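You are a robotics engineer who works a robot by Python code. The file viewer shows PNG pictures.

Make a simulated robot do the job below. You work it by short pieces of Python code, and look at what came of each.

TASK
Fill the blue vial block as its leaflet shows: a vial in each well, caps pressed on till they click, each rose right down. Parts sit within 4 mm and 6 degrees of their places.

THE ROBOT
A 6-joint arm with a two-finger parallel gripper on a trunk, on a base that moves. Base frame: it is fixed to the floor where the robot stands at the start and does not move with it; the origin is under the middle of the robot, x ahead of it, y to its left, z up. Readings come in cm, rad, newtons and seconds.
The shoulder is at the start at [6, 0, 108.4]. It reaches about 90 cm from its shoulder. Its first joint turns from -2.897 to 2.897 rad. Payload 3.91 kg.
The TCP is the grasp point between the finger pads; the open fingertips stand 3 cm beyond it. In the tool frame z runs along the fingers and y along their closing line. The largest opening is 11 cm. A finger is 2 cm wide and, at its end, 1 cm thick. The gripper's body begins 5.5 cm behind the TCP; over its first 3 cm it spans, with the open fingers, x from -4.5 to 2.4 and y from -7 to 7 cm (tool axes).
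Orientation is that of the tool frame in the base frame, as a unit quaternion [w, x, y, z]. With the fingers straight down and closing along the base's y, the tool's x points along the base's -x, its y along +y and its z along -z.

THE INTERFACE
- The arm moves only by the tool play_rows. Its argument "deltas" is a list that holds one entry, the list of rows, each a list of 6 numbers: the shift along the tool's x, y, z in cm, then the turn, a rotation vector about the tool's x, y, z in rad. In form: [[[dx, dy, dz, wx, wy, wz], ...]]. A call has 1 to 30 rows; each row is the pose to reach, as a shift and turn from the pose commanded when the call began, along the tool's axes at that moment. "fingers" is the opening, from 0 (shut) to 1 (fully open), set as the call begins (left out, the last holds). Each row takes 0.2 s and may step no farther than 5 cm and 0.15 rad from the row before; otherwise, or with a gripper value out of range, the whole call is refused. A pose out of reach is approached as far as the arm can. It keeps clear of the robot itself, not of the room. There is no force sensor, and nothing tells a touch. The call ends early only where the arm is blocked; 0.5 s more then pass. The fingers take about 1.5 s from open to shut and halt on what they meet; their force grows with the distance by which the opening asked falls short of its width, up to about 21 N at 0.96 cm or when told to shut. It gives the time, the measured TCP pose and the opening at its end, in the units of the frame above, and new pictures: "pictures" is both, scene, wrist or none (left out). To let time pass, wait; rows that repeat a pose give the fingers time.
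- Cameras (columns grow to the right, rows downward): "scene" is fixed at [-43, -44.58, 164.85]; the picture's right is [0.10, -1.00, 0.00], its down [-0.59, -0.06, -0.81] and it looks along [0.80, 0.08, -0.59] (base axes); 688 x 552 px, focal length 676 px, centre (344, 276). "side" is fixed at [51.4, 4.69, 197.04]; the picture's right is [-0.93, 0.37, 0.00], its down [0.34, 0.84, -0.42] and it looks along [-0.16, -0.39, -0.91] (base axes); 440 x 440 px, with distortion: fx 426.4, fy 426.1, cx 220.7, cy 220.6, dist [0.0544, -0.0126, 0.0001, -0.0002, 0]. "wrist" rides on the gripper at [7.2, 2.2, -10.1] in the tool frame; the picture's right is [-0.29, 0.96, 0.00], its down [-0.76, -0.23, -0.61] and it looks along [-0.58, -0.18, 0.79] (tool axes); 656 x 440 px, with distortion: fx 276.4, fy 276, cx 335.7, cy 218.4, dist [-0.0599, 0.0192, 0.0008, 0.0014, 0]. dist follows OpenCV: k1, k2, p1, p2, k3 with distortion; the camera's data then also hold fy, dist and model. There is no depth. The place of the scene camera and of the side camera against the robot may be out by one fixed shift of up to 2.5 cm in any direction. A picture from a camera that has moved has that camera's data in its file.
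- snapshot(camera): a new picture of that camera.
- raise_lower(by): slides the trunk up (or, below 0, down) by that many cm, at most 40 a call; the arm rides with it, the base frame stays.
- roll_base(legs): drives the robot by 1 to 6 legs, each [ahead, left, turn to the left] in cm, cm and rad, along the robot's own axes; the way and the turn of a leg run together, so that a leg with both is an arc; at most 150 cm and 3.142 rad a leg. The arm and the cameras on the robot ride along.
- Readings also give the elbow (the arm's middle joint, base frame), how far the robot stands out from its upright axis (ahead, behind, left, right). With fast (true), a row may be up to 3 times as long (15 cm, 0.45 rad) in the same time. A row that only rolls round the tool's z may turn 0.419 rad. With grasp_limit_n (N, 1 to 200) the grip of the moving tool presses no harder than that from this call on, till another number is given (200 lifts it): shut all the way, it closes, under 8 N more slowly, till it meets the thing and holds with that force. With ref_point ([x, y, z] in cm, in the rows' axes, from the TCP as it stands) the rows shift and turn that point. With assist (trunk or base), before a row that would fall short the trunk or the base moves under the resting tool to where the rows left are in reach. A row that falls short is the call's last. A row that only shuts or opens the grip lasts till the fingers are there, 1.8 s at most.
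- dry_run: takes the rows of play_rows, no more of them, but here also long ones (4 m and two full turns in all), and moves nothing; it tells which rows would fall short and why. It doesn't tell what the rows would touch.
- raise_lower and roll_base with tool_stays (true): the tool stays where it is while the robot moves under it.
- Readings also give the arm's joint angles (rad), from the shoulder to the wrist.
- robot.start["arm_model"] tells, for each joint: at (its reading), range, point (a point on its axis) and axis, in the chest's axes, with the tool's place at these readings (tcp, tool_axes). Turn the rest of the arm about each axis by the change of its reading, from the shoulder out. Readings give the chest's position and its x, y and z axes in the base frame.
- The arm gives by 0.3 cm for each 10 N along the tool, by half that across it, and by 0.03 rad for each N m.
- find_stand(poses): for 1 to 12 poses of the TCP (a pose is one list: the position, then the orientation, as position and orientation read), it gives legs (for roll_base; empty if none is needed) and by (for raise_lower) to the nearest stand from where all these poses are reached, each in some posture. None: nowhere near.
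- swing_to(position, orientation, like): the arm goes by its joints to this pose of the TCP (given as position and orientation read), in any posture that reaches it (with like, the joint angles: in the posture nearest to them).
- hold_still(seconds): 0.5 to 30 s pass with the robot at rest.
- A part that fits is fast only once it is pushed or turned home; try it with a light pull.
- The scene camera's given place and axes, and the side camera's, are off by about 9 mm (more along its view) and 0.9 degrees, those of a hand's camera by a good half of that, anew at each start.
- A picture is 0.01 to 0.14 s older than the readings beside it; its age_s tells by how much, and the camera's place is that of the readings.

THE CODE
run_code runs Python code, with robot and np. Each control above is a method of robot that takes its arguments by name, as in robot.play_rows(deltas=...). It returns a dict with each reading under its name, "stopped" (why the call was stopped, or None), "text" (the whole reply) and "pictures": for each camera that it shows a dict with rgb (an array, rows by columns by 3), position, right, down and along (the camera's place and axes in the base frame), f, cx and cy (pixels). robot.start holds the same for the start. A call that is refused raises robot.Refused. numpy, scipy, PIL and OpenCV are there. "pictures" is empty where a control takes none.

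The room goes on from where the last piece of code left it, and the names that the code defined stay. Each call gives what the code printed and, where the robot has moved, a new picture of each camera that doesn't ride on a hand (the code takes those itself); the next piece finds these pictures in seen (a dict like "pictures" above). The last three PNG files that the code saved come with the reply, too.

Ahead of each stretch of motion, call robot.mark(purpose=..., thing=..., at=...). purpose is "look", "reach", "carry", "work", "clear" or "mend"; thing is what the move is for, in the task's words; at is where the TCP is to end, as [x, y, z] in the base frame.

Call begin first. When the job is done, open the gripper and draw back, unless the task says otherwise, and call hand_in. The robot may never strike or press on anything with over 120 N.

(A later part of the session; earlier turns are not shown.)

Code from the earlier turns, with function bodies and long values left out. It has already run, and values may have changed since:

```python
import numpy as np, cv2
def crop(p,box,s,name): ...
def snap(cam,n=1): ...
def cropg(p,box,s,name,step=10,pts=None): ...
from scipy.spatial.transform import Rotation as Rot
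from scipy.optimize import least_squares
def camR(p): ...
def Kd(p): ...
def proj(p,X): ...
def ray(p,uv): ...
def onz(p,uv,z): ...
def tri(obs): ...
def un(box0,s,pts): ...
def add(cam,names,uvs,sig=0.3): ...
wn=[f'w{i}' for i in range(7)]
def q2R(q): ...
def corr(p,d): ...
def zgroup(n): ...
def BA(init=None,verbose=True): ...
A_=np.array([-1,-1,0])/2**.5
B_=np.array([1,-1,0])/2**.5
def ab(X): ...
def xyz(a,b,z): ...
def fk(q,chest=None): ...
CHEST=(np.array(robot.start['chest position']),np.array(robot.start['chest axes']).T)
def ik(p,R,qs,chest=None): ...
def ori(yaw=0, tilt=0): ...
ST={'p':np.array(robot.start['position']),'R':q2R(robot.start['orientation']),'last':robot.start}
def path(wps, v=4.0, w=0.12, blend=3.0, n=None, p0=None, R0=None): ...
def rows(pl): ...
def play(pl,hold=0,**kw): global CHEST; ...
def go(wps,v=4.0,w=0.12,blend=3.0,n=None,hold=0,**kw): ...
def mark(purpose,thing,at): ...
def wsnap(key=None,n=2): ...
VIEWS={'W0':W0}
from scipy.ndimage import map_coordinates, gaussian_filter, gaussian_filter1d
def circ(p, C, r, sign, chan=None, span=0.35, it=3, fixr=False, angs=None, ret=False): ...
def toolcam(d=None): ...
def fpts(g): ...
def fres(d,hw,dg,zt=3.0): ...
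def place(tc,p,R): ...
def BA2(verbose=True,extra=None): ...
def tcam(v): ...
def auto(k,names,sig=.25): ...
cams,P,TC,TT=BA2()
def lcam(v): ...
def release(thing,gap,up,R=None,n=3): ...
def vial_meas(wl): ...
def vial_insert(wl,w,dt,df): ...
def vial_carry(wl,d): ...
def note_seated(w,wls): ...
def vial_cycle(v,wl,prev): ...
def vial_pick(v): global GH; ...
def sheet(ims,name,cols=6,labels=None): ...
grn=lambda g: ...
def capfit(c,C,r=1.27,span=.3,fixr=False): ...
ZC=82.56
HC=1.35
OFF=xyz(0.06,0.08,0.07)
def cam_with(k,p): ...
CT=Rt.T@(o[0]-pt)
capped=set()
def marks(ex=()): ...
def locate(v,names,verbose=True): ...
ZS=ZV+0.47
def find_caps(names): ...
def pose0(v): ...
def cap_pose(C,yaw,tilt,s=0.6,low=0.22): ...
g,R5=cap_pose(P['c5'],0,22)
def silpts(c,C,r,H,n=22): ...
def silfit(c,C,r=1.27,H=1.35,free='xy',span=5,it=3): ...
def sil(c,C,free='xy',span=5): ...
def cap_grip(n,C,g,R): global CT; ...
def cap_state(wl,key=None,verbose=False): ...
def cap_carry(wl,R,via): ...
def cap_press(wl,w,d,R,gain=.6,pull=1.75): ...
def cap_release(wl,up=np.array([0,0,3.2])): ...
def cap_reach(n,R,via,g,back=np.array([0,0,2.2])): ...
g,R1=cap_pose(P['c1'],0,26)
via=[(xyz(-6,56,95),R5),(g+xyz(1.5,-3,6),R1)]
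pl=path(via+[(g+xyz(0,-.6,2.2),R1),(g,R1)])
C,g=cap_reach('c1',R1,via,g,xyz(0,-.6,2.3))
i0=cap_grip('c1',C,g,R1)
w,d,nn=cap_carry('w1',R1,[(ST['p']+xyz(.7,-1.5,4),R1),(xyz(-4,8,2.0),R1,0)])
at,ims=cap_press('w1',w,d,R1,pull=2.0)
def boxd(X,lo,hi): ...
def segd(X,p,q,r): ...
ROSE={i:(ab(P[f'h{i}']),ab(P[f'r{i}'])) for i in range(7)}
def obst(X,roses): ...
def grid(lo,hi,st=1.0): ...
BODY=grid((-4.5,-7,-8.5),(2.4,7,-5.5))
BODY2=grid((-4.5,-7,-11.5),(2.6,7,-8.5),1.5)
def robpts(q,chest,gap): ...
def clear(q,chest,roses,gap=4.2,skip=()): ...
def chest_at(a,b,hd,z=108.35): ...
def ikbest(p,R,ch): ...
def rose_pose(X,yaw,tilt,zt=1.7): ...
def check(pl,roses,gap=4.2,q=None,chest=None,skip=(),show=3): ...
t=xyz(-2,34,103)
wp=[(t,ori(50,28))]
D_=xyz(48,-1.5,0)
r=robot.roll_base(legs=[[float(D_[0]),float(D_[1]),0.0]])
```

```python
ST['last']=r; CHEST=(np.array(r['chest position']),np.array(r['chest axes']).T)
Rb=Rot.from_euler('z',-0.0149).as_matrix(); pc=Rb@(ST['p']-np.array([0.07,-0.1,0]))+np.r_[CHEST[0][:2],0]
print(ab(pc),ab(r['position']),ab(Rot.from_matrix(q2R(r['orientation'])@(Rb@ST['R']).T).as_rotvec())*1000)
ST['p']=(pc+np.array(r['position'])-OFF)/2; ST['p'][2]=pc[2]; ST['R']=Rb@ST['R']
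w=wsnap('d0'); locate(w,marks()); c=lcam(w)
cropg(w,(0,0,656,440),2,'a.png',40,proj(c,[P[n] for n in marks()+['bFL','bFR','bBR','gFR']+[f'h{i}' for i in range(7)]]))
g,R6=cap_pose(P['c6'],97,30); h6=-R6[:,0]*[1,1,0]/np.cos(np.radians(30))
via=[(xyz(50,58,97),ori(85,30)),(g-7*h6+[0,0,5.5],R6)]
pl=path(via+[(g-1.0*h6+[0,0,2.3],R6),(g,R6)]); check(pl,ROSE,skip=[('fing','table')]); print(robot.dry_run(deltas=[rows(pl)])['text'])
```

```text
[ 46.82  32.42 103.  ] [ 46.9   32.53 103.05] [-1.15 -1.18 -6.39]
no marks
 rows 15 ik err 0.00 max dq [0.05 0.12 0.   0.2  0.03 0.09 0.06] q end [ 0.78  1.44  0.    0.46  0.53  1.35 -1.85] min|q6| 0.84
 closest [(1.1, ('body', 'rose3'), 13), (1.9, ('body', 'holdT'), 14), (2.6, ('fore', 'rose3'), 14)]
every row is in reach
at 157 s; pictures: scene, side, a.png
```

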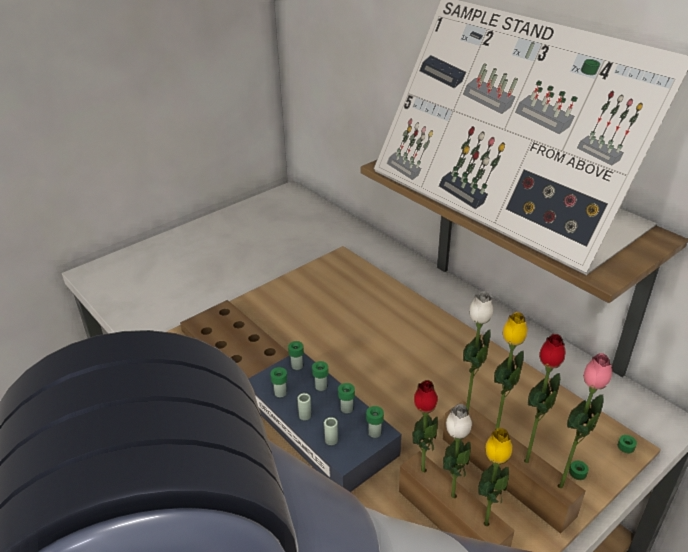

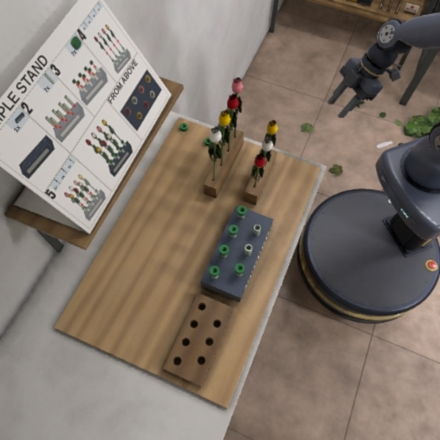

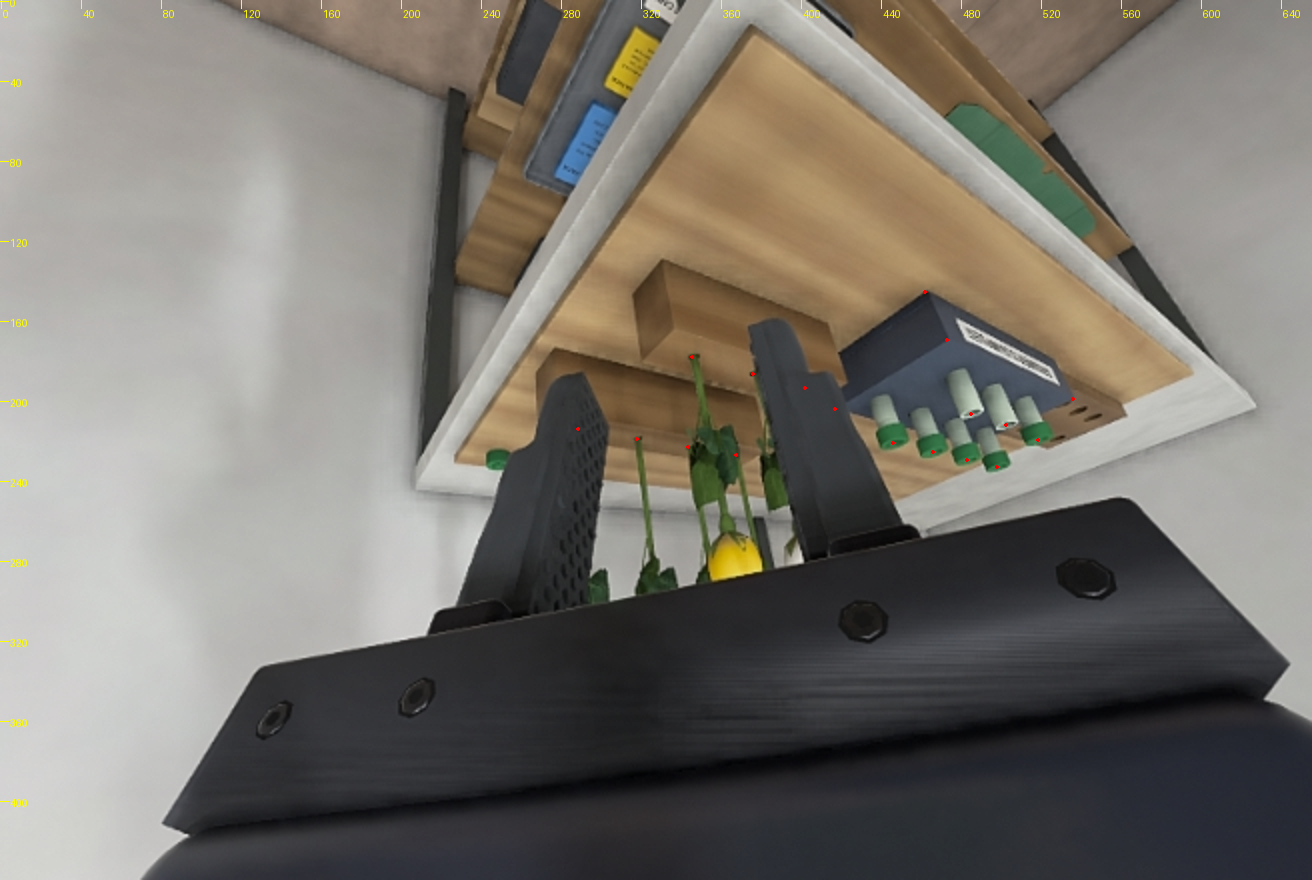

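```python
mark('reach','cap',g)
go([(xyz(49,56,97),ori(85,30)),(g-5*h6+[0,0,4.5]-OFF,R6)],v=3.8,blend=4)
w=wsnap('ac6'); pt,Rt=locate(w,[],False); c=lcam(w)
for n in ('c6','c7'):
    o=sil(c,P[n],span=8); o3=sil(c,o[0],'xyz'); print(n,' cap-map',ab(o[0]-P[n]),o[2:4],ab(o3[0]-P[n]))
cropg(w,(0,0,656,440),2,'a.png',40,proj(c,[P[n] for n in ['c6','c7']+[f'h{i}' for i in range(7)]]))
```

```text
t160.6 at [40.07 68.82 88.73] err [ 0.3   0.25 -0.1 ] rot [ -0.  -3. -11.] gap 4.23 chestz 108.29 
c6  cap-map [ 0.04 -0.18  0.  ] (0.11513011675212108, 54) [ 0.07 -0.18  0.02]
c7  cap-map [0.03 0.06 0.  ] (0.17005326430838577, 54) [ 0.15 -0.01  0.09]
at 161 s; pictures: scene, side, a.png
```

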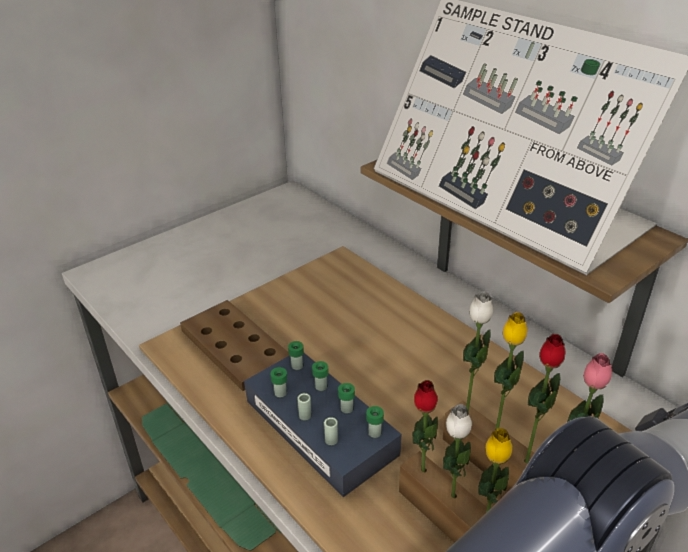

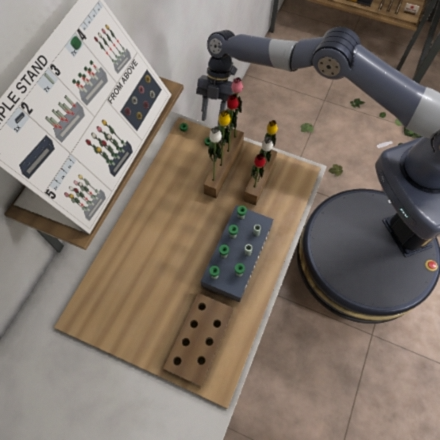

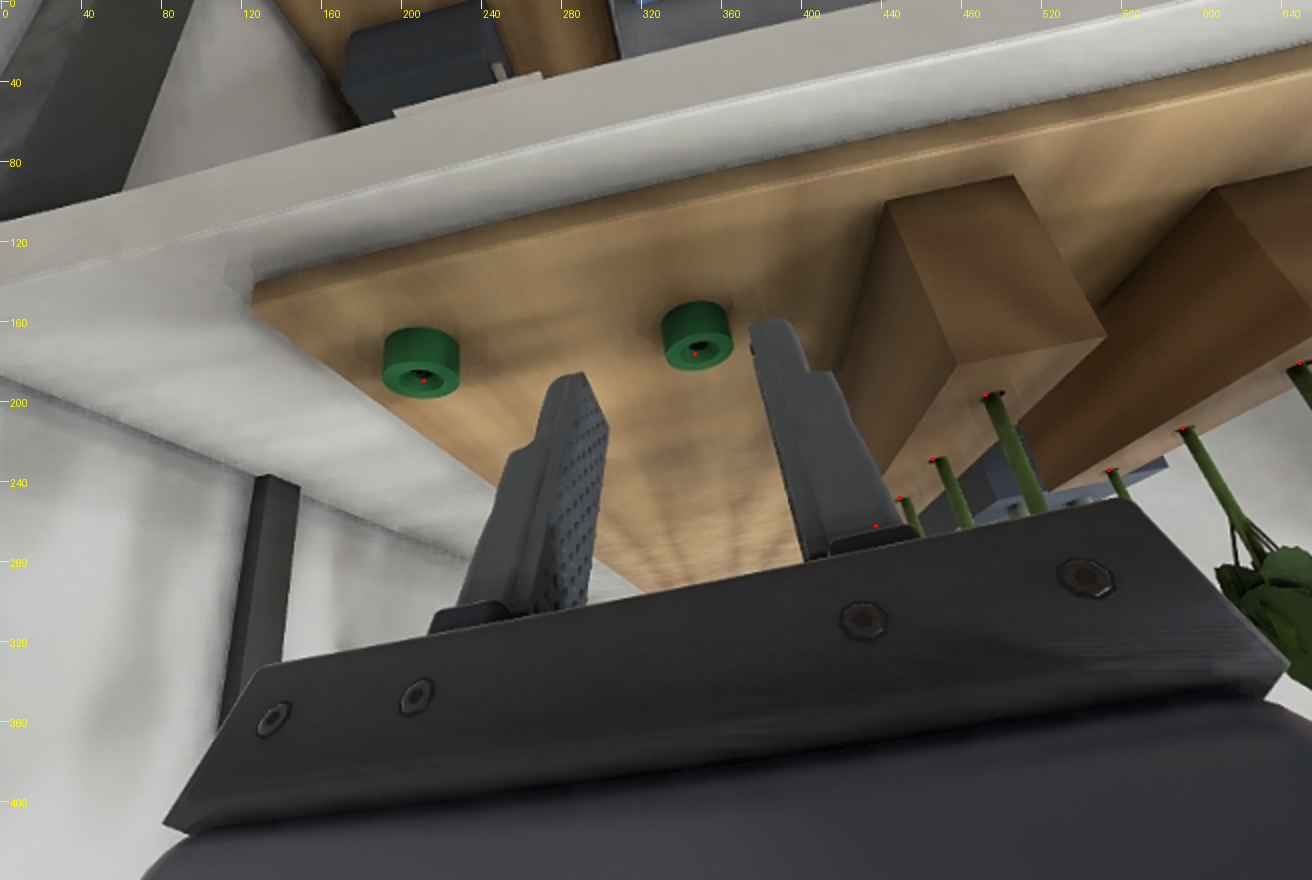

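```python
dR=Rot.from_euler('z',-0.008).as_matrix(); ST['R']=dR@ST['R']; ST['p']=ST['p']+xyz(0.27,0.10,-0.03)
P['c6']=P['c6']+xyz(.05,-.18,0); P['c7']=P['c7']+xyz(.08,0.03,0)
g,R6=cap_pose(P['c6'],97,30); g=g-OFF+[0,0,.05]
_go=go
def cap_grip(n,C,g,R,via=None):
    global CT
    go([(g,R)],n=3) if via is None else go(via+[(g,R)],v=2.2,blend=1.2)
    w=wsnap('g'+n); pt,Rt=locate(w,[],False); c=lcam(w); o=sil(c,C,span=7); o3=sil(c,o[0],'xyz'); print(' cap-tool',Rt.T@(o[0]-pt),o[2:4],'free z',Rt.T@(o3[0]-pt))
    assert o[3]>40 and abs((Rt.T@(o[0]-pt))[1])<.4 and np.linalg.norm(o3[0]-o[0])<.6
    CT0=Rt.T@((o[0]+o3[0])/2-pt)
    r=play([(ST['p'],ST['R'])],fingers=0,grasp_limit_n=200); assert 2.15<r['finger_gap']<2.7
    w=wsnap('h'+n); pt,Rt=locate(w,[],False); c=lcam(w); o=sil(c,pt+Rt@(CT0*[1,0,1]))
    CT=Rt.T@(o[0]-pt); print(' held',CT,o[2:4]); return cropg(w,(280,130,400,250),3,None,10,silpts(c,o[0],1.268,1.39))
i0=cap_grip('c6',P['c6'],g,R6,[(g-.6*h6+[0,0,2.0],R6)]); i0.save('a.png')
RP=ori(45,30); V=P['vs5']; t=V+[0,0,HC+0.7]-RP@CT-OFF
for nm,via in [('round',[(ST['p']-1.5*h6+[0,0,2.5],R6),(xyz(46,66,93),ori(92,30)),(xyz(46,37,96),ori(60,30)),(xyz(20,34,96.5),RP),(t+xyz(3,-2,2),RP)])]:
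    check(path(via+[(t+[0,0,1.5],RP),(t,RP)],v=4.2,blend=4),ROSE,2.4,show=5)
```

```text
t162.0 at [35.05 67.9  84.32] err [ 0.19  0.12 -0.06] rot [ 1. -8.  0.] gap 4.23 chestz 108.29 
 cap-tool [-0.22  0.05  2.19] (0.16668377117011737, 54) free z [-0.19  0.06  2.13]
t162.8 at [35.09 67.9  84.33] err [ 0.23  0.11 -0.05] rot [ 1. -8.  0.] gap 2.47 chestz 108.28 
 held [-0.28 -0.05  2.21] (0.2927400713468803, 43)
 rows 23 ik err 0.00 max dq [0.17 0.13 0.   0.25 0.39 0.13 0.49] q end [-0.08  0.77  0.    1.54 -0.11  0.31  0.16] min|q6| 0.16
 closest [(1.0, ('body', 'rose3'), 0), (2.2, ('fing', 'caps'), 22), (3.0, ('fing', 'table'), 0), (3.1, ('fing', 'holdT'), 1), (3.2, ('body', 'holdT'), 0)]
at 163 s; pictures: scene, side, a.png
```

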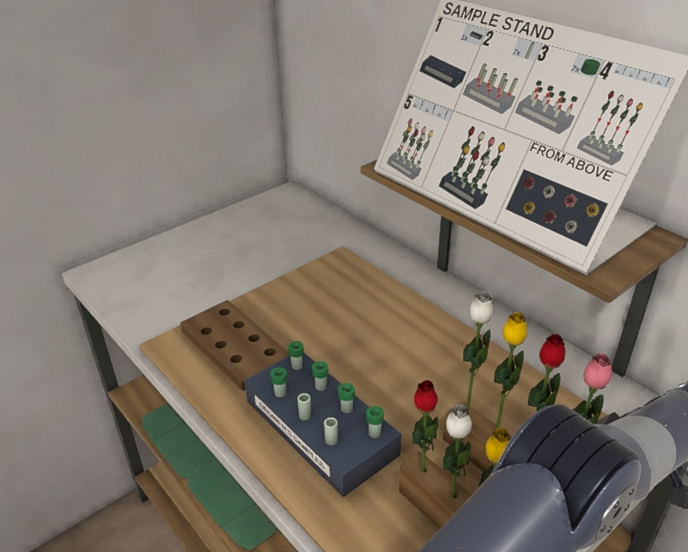

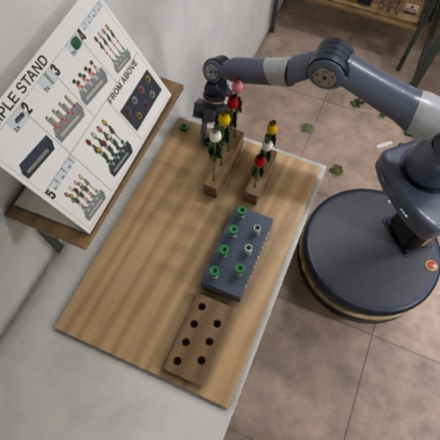

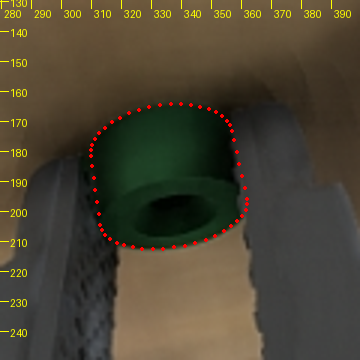

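```python
for y in (70,80,90):
    RP=ori(y,30); t=V+[0,0,HC+0.7]-RP@CT-OFF
    via=[(ST['p']-1.5*h6+[0,0,2.5],R6),(xyz(45,66,93),ori(95,30)),(xyz(44,36,96),ori(90,30)),(xyz(22,34.5,96.5),RP),(t+xyz(3,-1.5,2),RP)]
    check(path(via+[(t+[0,0,1.5],RP),(t,RP)],v=4.2,blend=4),ROSE,2.4,show=6)
    t6=P['vs6']+[0,0,.2]-RP@CT; q,e=ikbest(t6,RP,CHEST); print(q,clear(q,CHEST,ROSE)[:3])
```

```text
rows 23 ik err 0.00 max dq [0.14 0.11 0.   0.22 0.1  0.1  0.16] q end [ 0.03  0.79  0.    1.5   0.57  0.44 -0.95] min|q6| 0.42
 closest [(1.0, ('body', 'rose3'), 0), (2.2, ('fing', 'caps'), 22), (2.5, ('body', 'rose4'), 17), (3.0, ('fing', 'table'), 0), (3.1, ('fing', 'holdT'), 1), (3.2, ('body', 'holdT'), 0)]
[ 0.14  0.76  0.    1.66  0.81  0.39 -1.29] [(0.7, 'body', 'rose4'), (0.7, 'fing', 'caps'), (3.0, 'wrist', 'rose4')]
 rows 23 ik err 0.00 max dq [0.13 0.11 0.   0.22 0.07 0.09 0.13] q end [ 0.06  0.81  0.    1.46  0.65  0.55 -1.2 ] min|q6| 0.54
 closest [(1.0, ('body', 'rose3'), 0), (1.8, ('body', 'rose4'), 18), (2.2, ('fing', 'caps'), 22), (3.0, ('fing', 'table'), 0), (3.1, ('fing', 'holdT'), 1), (3.2, ('body', 'holdT'), 0)]
[ 0.17  0.78  0.    1.61  0.81  0.51 -1.47] [(0.5, 'body', 'rose4'), (0.7, 'fing', 'caps'), (1.7, 'wrist', 'rose4')]
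 rows 23 ik err 0.00 max dq [0.13 0.11 0.   0.22 0.05 0.09 0.11] q end [ 0.09  0.84  0.    1.4   0.68  0.67 -1.39] min|q6| 0.65
 closest [(0.6, ('body', 'rose4'), 18), (1.0, ('body', 'rose3'), 0), (2.2, ('fing', 'caps'), 22), (2.5, ('body', 'rose5'), 17), (3.0, ('fing', 'table'), 0), (3.1, ('fing', 'holdT'), 1)]
[ 0.2   0.8   0.    1.55  0.79  0.64 -1.61] [(0.5, 'wrist', 'rose4'), (0.6, 'fing', 'caps'), (1.6, 'body', 'rose4')]
at 163 s; pictures: none, as the robot has not moved
```

```python
RP=ori(75,30); t=V+[0,0,HC+0.7]-RP@CT-OFF
via=[(ST['p']-1.5*h6+[0,0,2.5],R6),(xyz(45,66,93),ori(95,30)),(xyz(44,35,96),ori(88,30)),(xyz(16,32.5,96.5),RP),(t+xyz(1.5,-1.5,2),RP)]
pl=path(via+[(t+[0,0,1.5],RP),(t,RP)],v=4.2,blend=3); q,cl,e=check(pl,ROSE,2.4,show=6); assert cl>.8 and e<.01
mark('carry','cap',V+[0,0,.45]-RP@CT); play(pl)
def cap_meas(wl):
    V=P['vs'+wl[1]]; w=wsnap('pc'+wl[1]); pt,Rt=locate(w,marks()); c=lcam(w); o=sil(c,pt+Rt@CT)
    d=o[0]-V; print(' cap-vial',ab(d),o[2:4],'in tool',Rt.T@(o[0]-pt)); return w,d,o[3]
w,d,nn=cap_meas('w5')
Sn=snap('scene',4); cs=cam_with('S',Sn); u=proj(cs,P['vs5'])[0].astype(int)
cropg(Sn,(u[0]-25,u[1]-25,u[0]+25,u[1]+25),12,'a.png',10,silpts(cs,P['vs5']+d,1.268,1.39))
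cropg(w,(0,0,656,440),2,'b.png',40,proj(lcam(w),[P[n] for n in marks()]))
```

```text
rows 24 ik err 0.00 max dq [0.14 0.11 0.   0.22 0.09 0.09 0.16] q end [ 0.05  0.8   0.    1.48  0.62  0.49 -1.09] min|q6| 0.43
 closest [(1.0, ('body', 'rose3'), 0), (2.2, ('fing', 'caps'), 23), (3.0, ('fing', 'table'), 0), (3.2, ('body', 'holdT'), 0), (3.2, ('fing', 'holdT'), 1), (3.2, ('fore', 'rose3'), 0)]
t168.7 at [ 2.77 41.28 93.56] err [-0.06  0.09 -0.19] rot [-2. -5.  2.] gap 2.47 chestz 108.39 
marks 1 chi 0.07 true-cmd [ 0.14  0.12 -0.12] [-1.3 -5.1  2.5]
 cap-vial [0.09 0.04 1.86] (0.31558705553778366, 40) in tool [-0.28 -0.05  2.21]
at 169 s; pictures: scene, side, a.png, b.png
```

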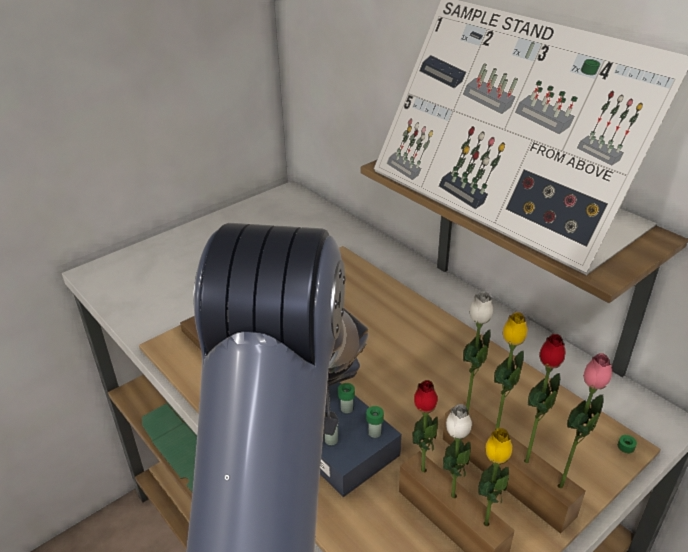

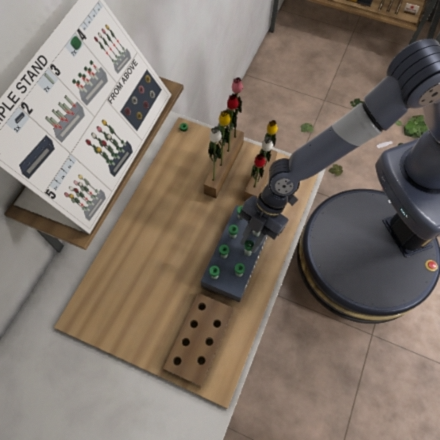

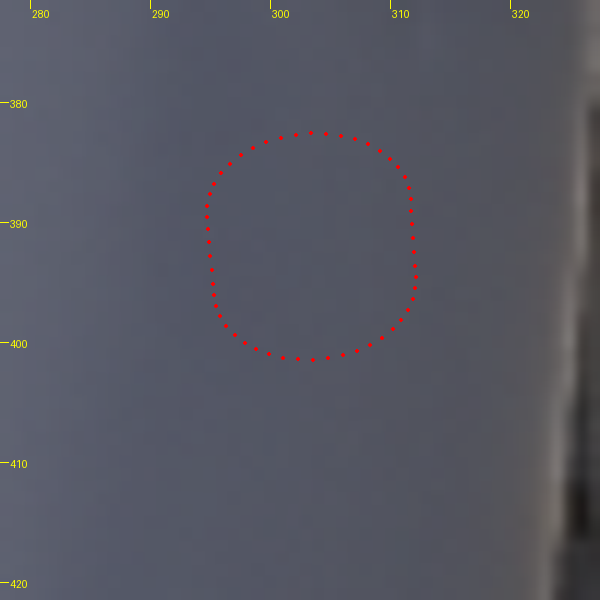

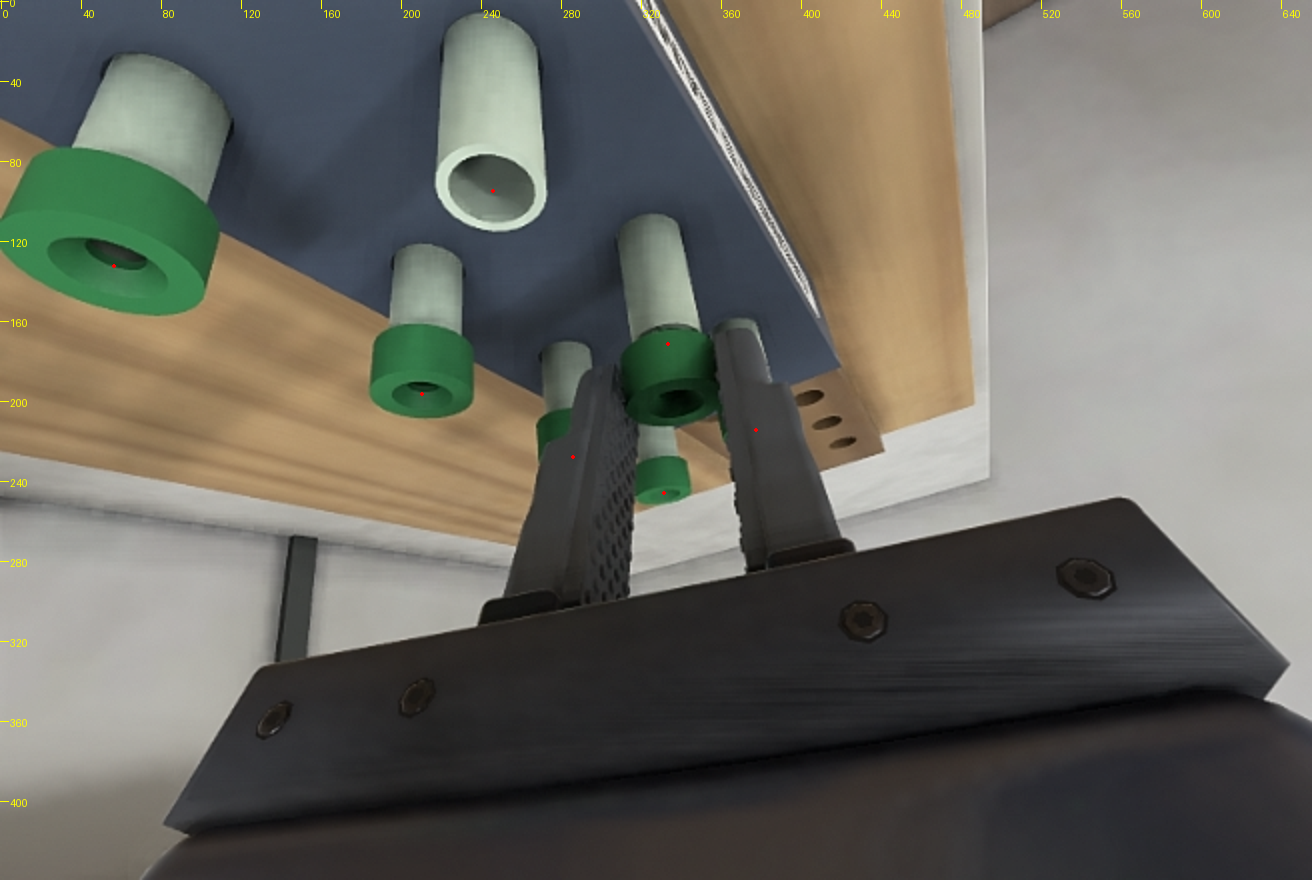

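```python
def locate(v,names,verbose=True):
    p0,R0=pose0(v); c=tcam(v); X=[];U=[];SG=[];used=[]
    for n in names:
        if (P[n]-c['position'])@c['along']<2: continue
        u=proj(c,P[n])[0]
        if not(15<u[0]<640 and 12<u[1]<425): continue
        if n[0]=='c':
            sc=276/np.linalg.norm(P[n]-c['position'])
            try: o=sil(c,P[n],span=max(3,min(7,.3*sc)))
            except Exception: continue
            good=o[3]>43 and o[2]<.36; sg=.3
        else:
            r0=1.02 if n[0]=='w' else .74; o=circ(c,P[n],r0,+1,span=.3 if n[0]=='w' else .22); good=o is not None and o[3]>52 and abs(o[1]-r0)<.045; sg=.2
        if good and np.linalg.norm((proj(c,o[0])[0]-u))<9: X.append(P[n]); U.append(proj(c,o[0])[0]); SG.append(sg); used.append(n)
    def T(x): return p0+x[:3],Rot.from_rotvec(x[3:]).as_matrix()@R0
    if not X:
        if verbose: print('no marks')
        v['T']=(p0,R0); return v['T']
    SG=np.array(SG)[:,None]
    s=least_squares(lambda x:np.r_[((proj(place(TC,*T(x)),X)-U)/SG).ravel(),x[:3]/.1,x[3:]/.0025],np.zeros(6),loss='soft_l1',f_scale=2)
    v['T']=T(s.x)
    if verbose: print('marks',used,'chi %.2f'%(np.sqrt(np.mean(s.fun[:-6]**2))),'true-cmd',ab(v['T'][0]-v['cp']),(ab(Rot.from_matrix(v['T'][1]@v['cR'].T).as_rotvec())*1000).round(1))
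    return v['T']
for k,n in [('rc0','cs0'),('rc4','cs4'),('rc3','cs3')]:
    o=sil(lcam(VIEWS[k]),P[n]); print(n,ab(o[0]-P[n]),o[2:4]); P[n]=o[0]
w,d,nn=cap_meas('w5'); c=lcam(w)
o=sil(c,P['vs5']+d,'xyz'); print('free z',ab(o[0]-P['vs5']),o[2:4])
th=np.linspace(0,2*np.pi,40); ring=np.cos(th)[:,None]*A_+np.sin(th)[:,None]*B_
cropg(w,(280,100,390,220),8,'a.png',10,np.r_[proj(c,P['vs5']+.95*ring),silpts(c,P['vs5']+d,1.268,1.39)])
```

```text
cs0 [0.   0.01 0.  ] (0.16922797444318743, 54)
cs4 [0.   0.01 0.  ] (0.21594510629554095, 54)
cs3 [0.01 0.02 0.  ] (0.2252424104217028, 54)
marks ['vs6', 'cs0'] chi 0.23 true-cmd [ 0.09  0.17 -0.2 ] [-1.8 -6.3  2.3]
 cap-vial [0.04 0.08 1.77] (0.2615655568377673, 37) in tool [-0.29 -0.04  2.21]
free z [0.13 0.03 1.84] (0.2741244136245266, 42)
at 169 s; pictures: a.png
```

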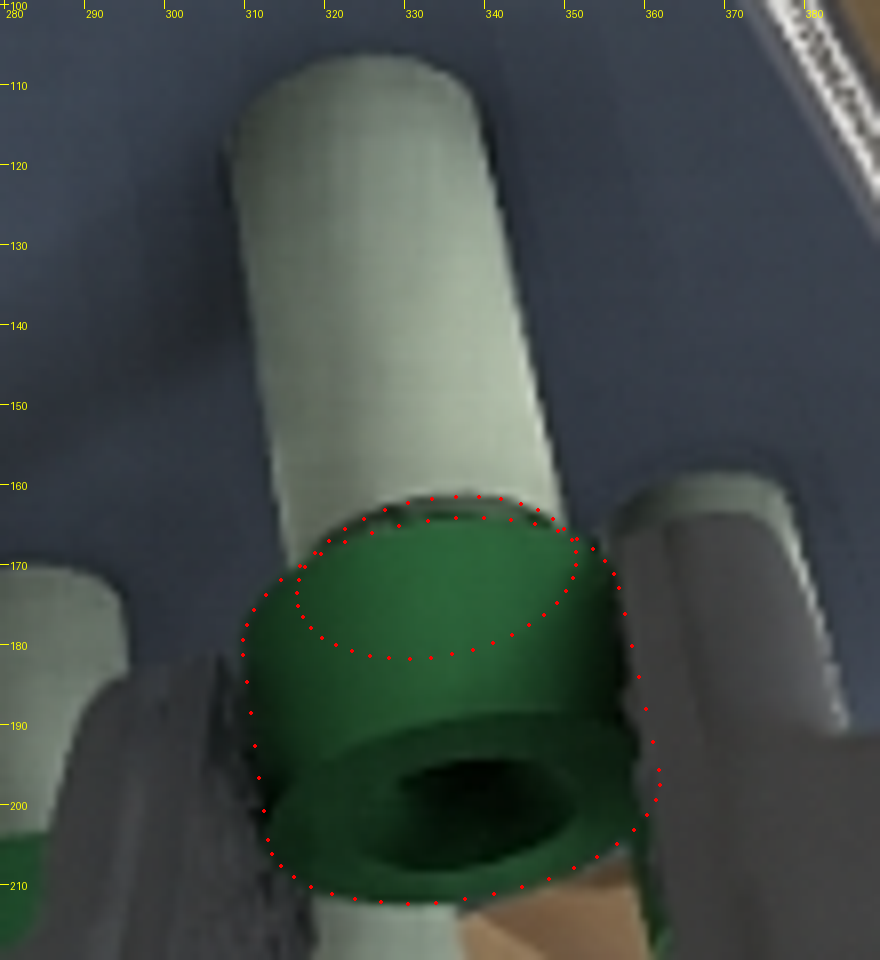

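```python
OFF=xyz(0.12,0.13,-0.13)
at,ims=cap_press('w5',w,xyz(.07,.06,1.8),RP,pull=2.0); sheet(ims,'a.png',4)
```

```text
corr [-0.09 -0.04  0.  ]
t170.0 at [ 2.84 41.2  92.35] err [ 0.09  0.05 -0.13] rot [ 0. -2.  6.] gap 2.35 chestz 108.39 
  cap(from tool)-vial [0.05 0.11 0.49] give [ 0.07  0.1  -0.08] seen shift [-0.18  0.1   0.  ] 21
t170.8 at [ 2.81 41.27 92.13] err [0.06 0.12 0.6 ] rot [6. 6. 1.] gap 2.35 chestz 108.49 
  cap(from tool)-vial [0.04 0.09 0.36] give [0.08 0.07 0.73] seen shift [-0.22  0.11  0.  ] 19
t171.8 at [ 2.85 41.05 93.64] err [ 0.1  -0.11 -0.24] rot [ 0. -5.  2.] gap 2.34 chestz 108.43 
  cap(from tool)-vial [ 0.14 -0.06  1.87] give [ 0.16 -0.08 -0.1 ] seen shift [-0.23  0.12  0.  ] 14
at 172 s; pictures: scene, side, a.png
```

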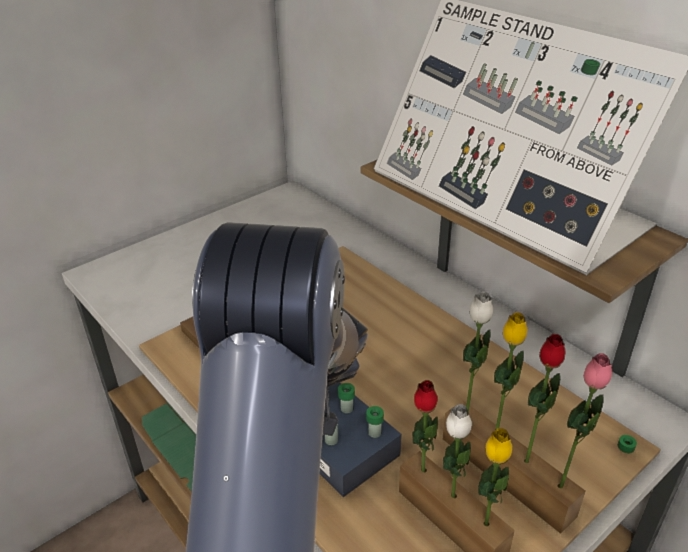

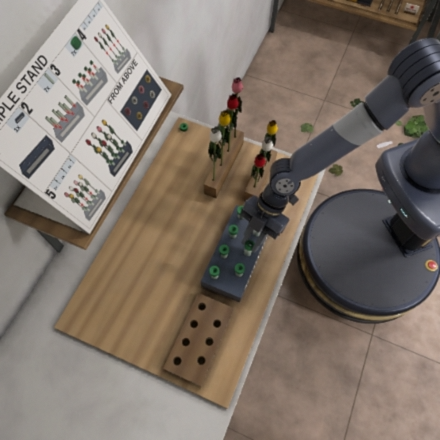

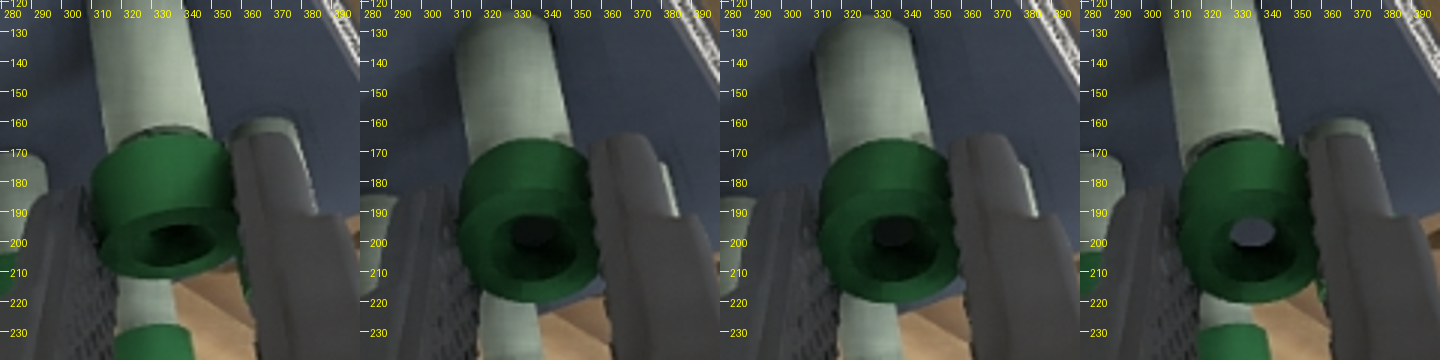

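```python
def cap_in_tool(v,C0,ang0,verbose=True):
    # cap pose in the tool frame: centre of top, and angle of its axis about tool y (0: cap axis along the fingers)
    g=v['rgb'].astype(float); gr=g[...,1]-0.5*(g[...,0]+g[...,2])-0.5*np.clip(g[...,0]-g[...,2],0,None); lum=g.mean(2)
    def camin(x):
        Rr=Rot.from_euler('y',x[3]).as_matrix()@np.diag([1,-1,-1.]); q=dict(TC); q['position']=Rr.T@(TC['position']-x[:3]); q['right'],q['down'],q['along']=camR(TC)@Rr; return q
    def model(x):
        q=camin(x); U=silpts(q,np.zeros(3),1.268,1.39); th=np.linspace(0,2*np.pi,30,endpoint=False); ring=np.c_[np.cos(th),np.sin(th),0*th]
        a0=np.arctan2(q['position'][1],q['position'][0]); t2=a0+np.linspace(-1.1,1.1,16)
        return [U,proj(q,.735*ring),proj(q,1.268*np.c_[np.cos(t2),np.sin(t2),0*t2])]
    x=np.r_[C0,ang0]; span=4
    for it in range(4):
        M=model(x); Es=[]
        for k,U in enumerate(M):
            T=np.gradient(U,axis=0); N=np.c_[T[:,1],-T[:,0]]; N/=np.linalg.norm(N,axis=1)[:,None]; N*=np.sign(((U-M[1].mean(0))*N).sum(1))[:,None]
            t=np.linspace(-span,span,int(span*8)+1); Q=U[:,None]+N[:,None]*t[None,:,None]
            I=map_coordinates(gr if k==0 else np.log(g[...,1]+5),[Q[...,1].ravel(),Q[...,0].ravel()],order=1,mode='nearest').reshape(len(U),-1)
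            G=gaussian_filter1d(I,2.5,axis=1,order=1,mode='nearest'); G=-G if k==0 else np.abs(G); j=G.argmax(1); m=G.max(1)
            ok=(j>1)&(j<len(t)-2)&(m>.5*np.median(m)); Es.append((U+N*t[j][:,None],N,ok))
        f=lambda y:np.concatenate([((U-E)*N).sum(1)[ok] for U,(E,N,ok) in zip(model(y),Es)])
        s=least_squares(f,x,loss='cauchy',f_scale=.35); x=s.x; span=max(2,span*.7)
    if verbose: print(' cap in tool',x[:3],'angle %.1f'%np.degrees(x[3]),'inl',(np.abs(s.fun)<.7).sum(),len(s.fun))
    return x,np.concatenate(model(x))
ims=[]
for k,c0,a0 in [('pc4',[-.06,-.02,1.78],0),('pc0',[-.05,-.02,1.71],0),('pc2',[.04,-.03,2.03],-22),('pc1',[-.15,-.03,2.08],-26),('pc5',[-.28,-.04,2.2],-30)]:
    x,U=cap_in_tool(VIEWS[k],c0,np.radians(a0)); ims.append(cropg(VIEWS[k],(300,150,375,230),6,None,10,U))
w=wsnap('m5',5); x,U=cap_in_tool(w,[0,-.03,1.95],np.radians(-4)); xm=x
ims.append(cropg(np.clip(w['rgb']*1.8,0,255).astype(np.uint8),(300,150,375,230),6,None,10,U)); sheet(ims,'a.png',3)
pt,Rt=locate(w,marks()); c=lcam(w)
cropg(w,(0,0,656,440),2,'b.png',40,np.r_[proj(c,P['vs5']+.95*ring),proj(c,[P[n] for n in marks()])])
```

```text
cap in tool [-0.05 -0.02  1.75] angle 0.1 inl 60 67
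 cap in tool [-0.08 -0.02  1.75] angle -0.1 inl 67 73
 cap in tool [ 0.24 -0.16  1.84] angle -22.7 inl 34 69
 cap in tool [-0.75 -0.34  3.15] angle -28.1 inl 33 62
 cap in tool [-0.46 -0.21  2.65] angle -25.2 inl 23 56
 cap in tool [-0.21 -0.03  1.96] angle 6.9 inl 66 77
marks ['vs6', 'cs2'] chi 0.69 true-cmd [ 0.28  0.06 -0.23] [-1.1 -5.4 -0.9]
at 172 s; pictures: a.png, b.png
```

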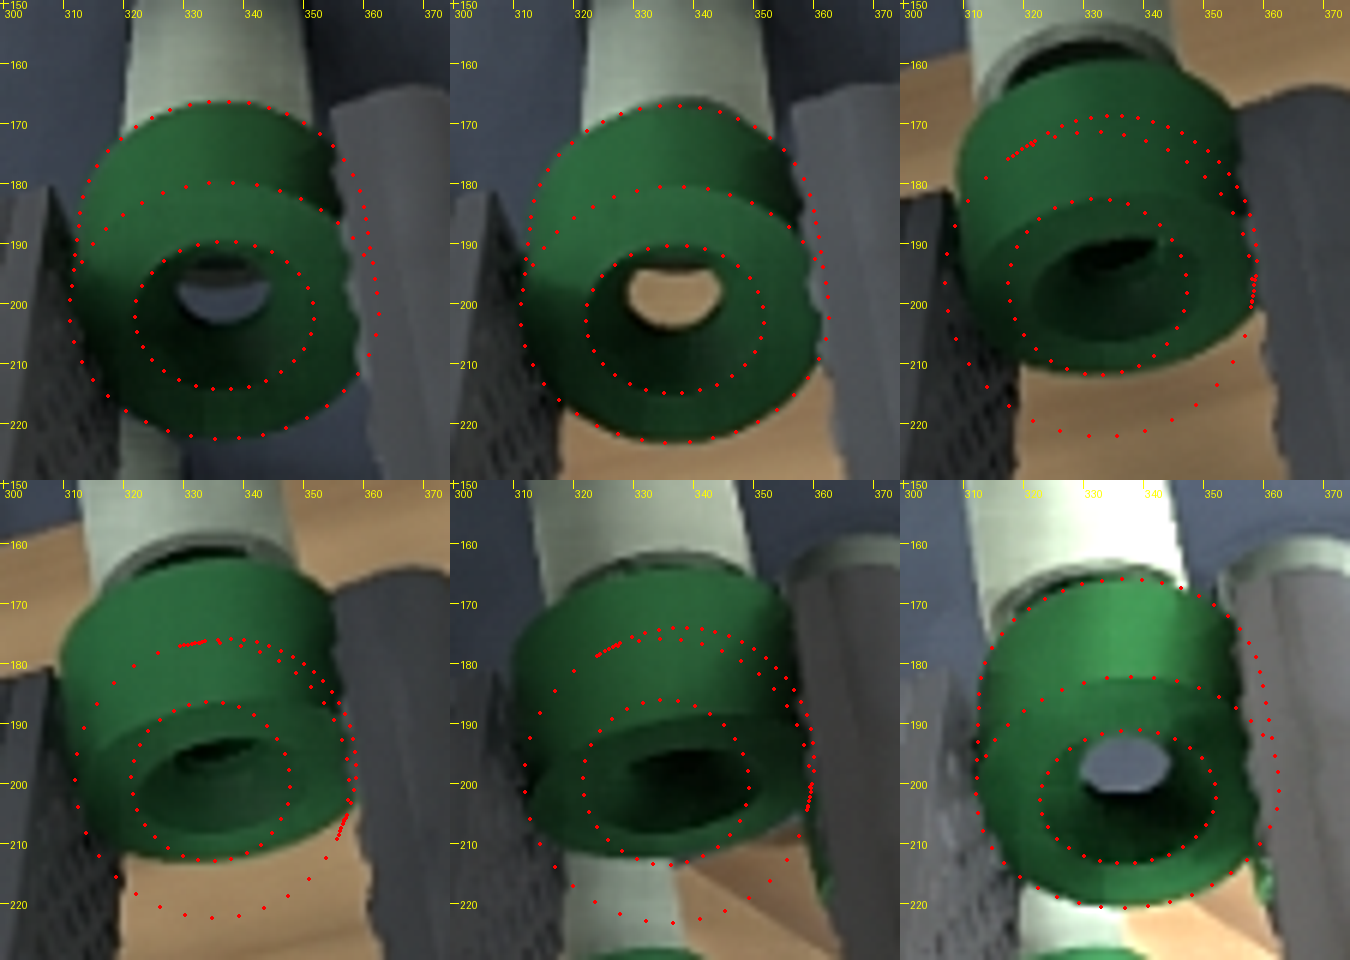

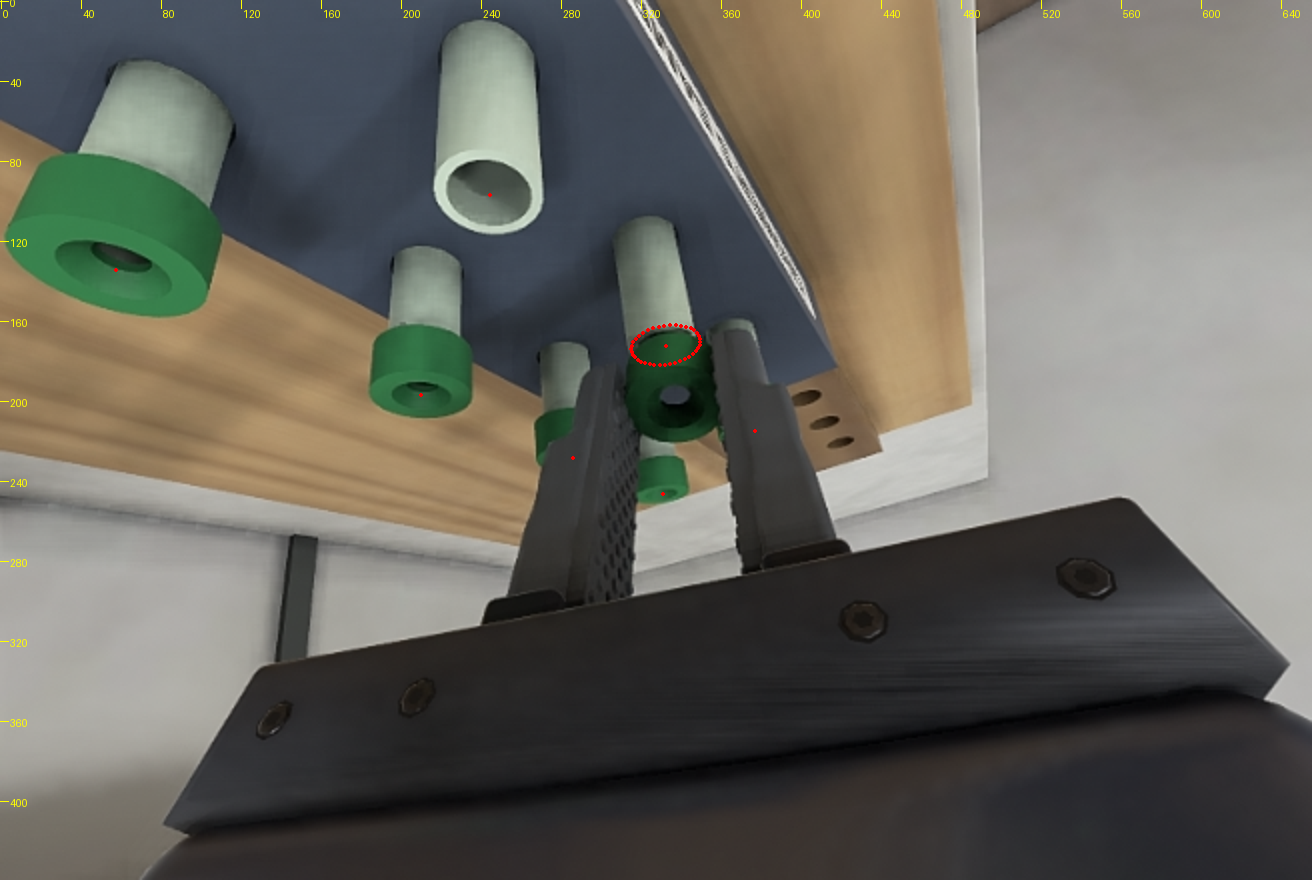

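```python
for k,c0,a0 in [('pc2',[.04,-.03,2.03],22),('pc1',[-.15,-.03,2.08],26),('hc6',[-.28,-.04,2.2],30),('pc5',[-.28,-.04,2.2],30)]:
    x,U=cap_in_tool(VIEWS[k],c0,np.radians(a0))
CT=xm[:3].copy(); RP=ori(75,np.degrees(xm[3]))
t=P['vs5']+[0,0,4.2]-RP@CT-OFF; pl=path([(ST['p']+[0,0,1.0],ori(75,26)),(t,RP)],v=2.5,w=.1,blend=1); check(pl,ROSE,2.4)
mark('mend','cap',P['vs5']+[0,0,.45]-RP@CT); play(pl)
w=wsnap('m5b',3); pt,Rt=locate(w,marks(['vs5'])); c=lcam(w); x,U=cap_in_tool(w,CT,xm[3])
o=circ(c,P['vs5'],.74,+1,span=.25); print('vial moved',ab(o[0]-P['vs5']),o[1:],'vial-well',ab(o[0]-P['w5']))
ax=Rt@Rot.from_euler('y',x[3]).as_matrix()@[0,0,-1]; print('cap axis',ab(ax),'cap-vial',ab(pt+Rt@x[:3]-o[0]))
cropg(w,(0,0,656,440),2,'b.png',40,np.r_[proj(c,o[0]+.74*ring),proj(c,[P[n] for n in marks()])])
```

```text
cap in tool [ 0.07 -0.01  1.97] angle 22.5 inl 72 75
 cap in tool [-0.11 -0.02  1.98] angle 26.0 inl 72 73
 cap in tool [-0.21 -0.02  2.05] angle 29.9 inl 71 73
 cap in tool [-0.22 -0.01  2.07] angle 29.6 inl 70 76
 rows 6 ik err 0.00 max dq [0.02 0.03 0.   0.08 0.17 0.12 0.18] q end [-0.04  0.88  0.    1.15  0.07  1.01 -0.53] min|q6| 0.52
 closest [(2.6, ('fing', 'caps'), 0), (6.7, ('fing', 'block'), 0), (6.8, ('body', 'rose4'), 0)]
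t173.4 at [ 2.16 41.45 96.1 ] err [ 0.27  0.05 -0.14] rot [ 1. -5.  1.] gap 2.34 chestz 108.43 
marks ['vs6', 'cs0', 'cs2', 'cs3'] chi 0.55 true-cmd [ 0.26  0.15 -0.19] [ 0.3 -7.2  1.7]
 cap in tool [-0.19 -0.02  1.92] angle 6.3 inl 67 75
vial moved [-0.01  0.08  0.  ] (np.float64(0.7331309088415361), 0.010072490122753264, 51) vial-well [0.04 0.06 3.87]
cap axis [ 0. -0.  1.] cap-vial [ 0.19 -0.07  4.18]
at 173 s; pictures: scene, side, b.png
```

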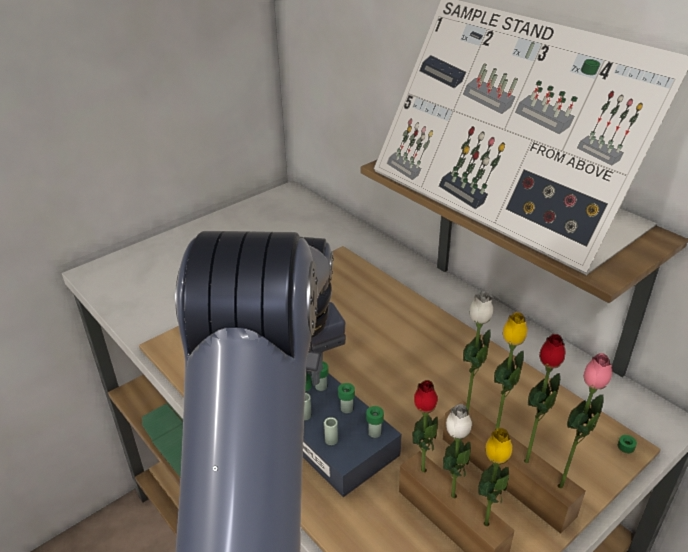

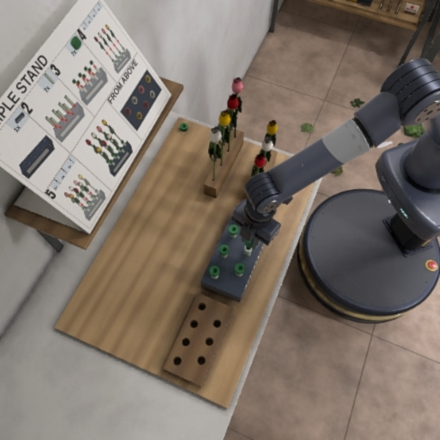

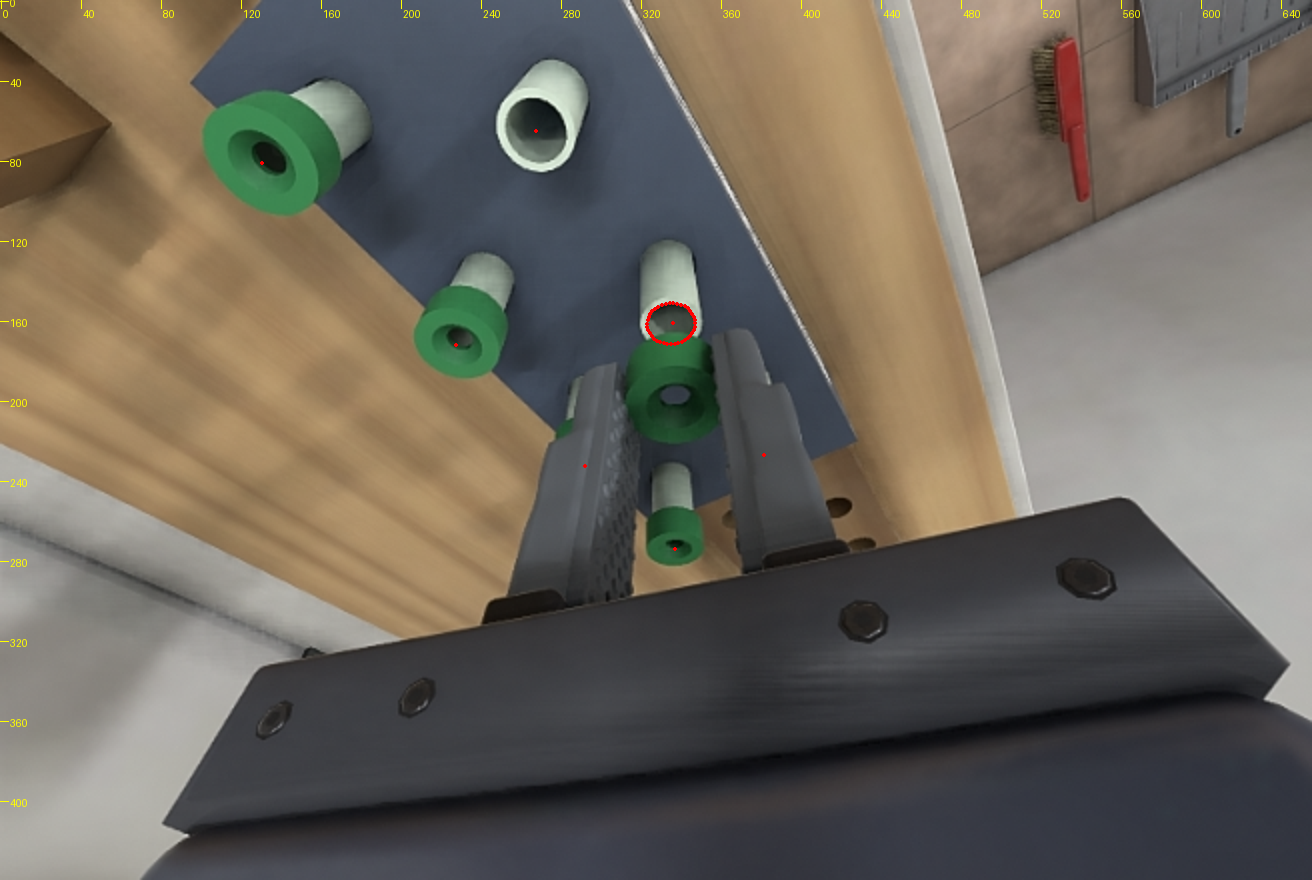

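```python
P['vs5']=o[0]; CT=(x[:3]+xm[:3])/2; CA=(x[3]+xm[3])/2
OFF=xyz(0.2,0.13,-0.18)
def cap_meas(wl,key=None):
    global CT
    V=P['vs'+wl[1]]; w=wsnap(key or 'pc'+wl[1],3); pt,Rt=locate(w,marks(['vs'+wl[1]])); x,U=cap_in_tool(w,CT,CA)
    ax=Rt@Rot.from_euler('y',x[3]).as_matrix()@[0,0,-1]
    d=pt+Rt@((x[:3]+CT)/2)-V; print(' cap-vial',ab(d),'axis',ab(ax)); return w,d,x
t=P['vs5']+[0,0,1.72]-RP@CT-OFF
go([(t,RP)],n=4)
w,d,x=cap_meas('w5','m5c'); c=lcam(w)
cropg(w,(280,100,390,230),7,'a.png',10,np.r_[proj(c,P['vs5']+.95*ring)])
```

```text
t174.5 at [ 1.97 41.56 93.51] err [ 0.18  0.07 -0.28] rot [ 1. -5.  1.] gap 2.34 chestz 108.43 
marks ['vs6', 'cs2', 'cs3'] chi 0.48 true-cmd [ 0.35  0.14 -0.25] [ 0.8 -4.4  1.4]
 cap in tool [-0.2  -0.03  1.93] angle 6.3 inl 68 77
 cap-vial [0.16 0.01 1.65] axis [ 0. -0.  1.]
at 175 s; pictures: scene, side, a.png
```

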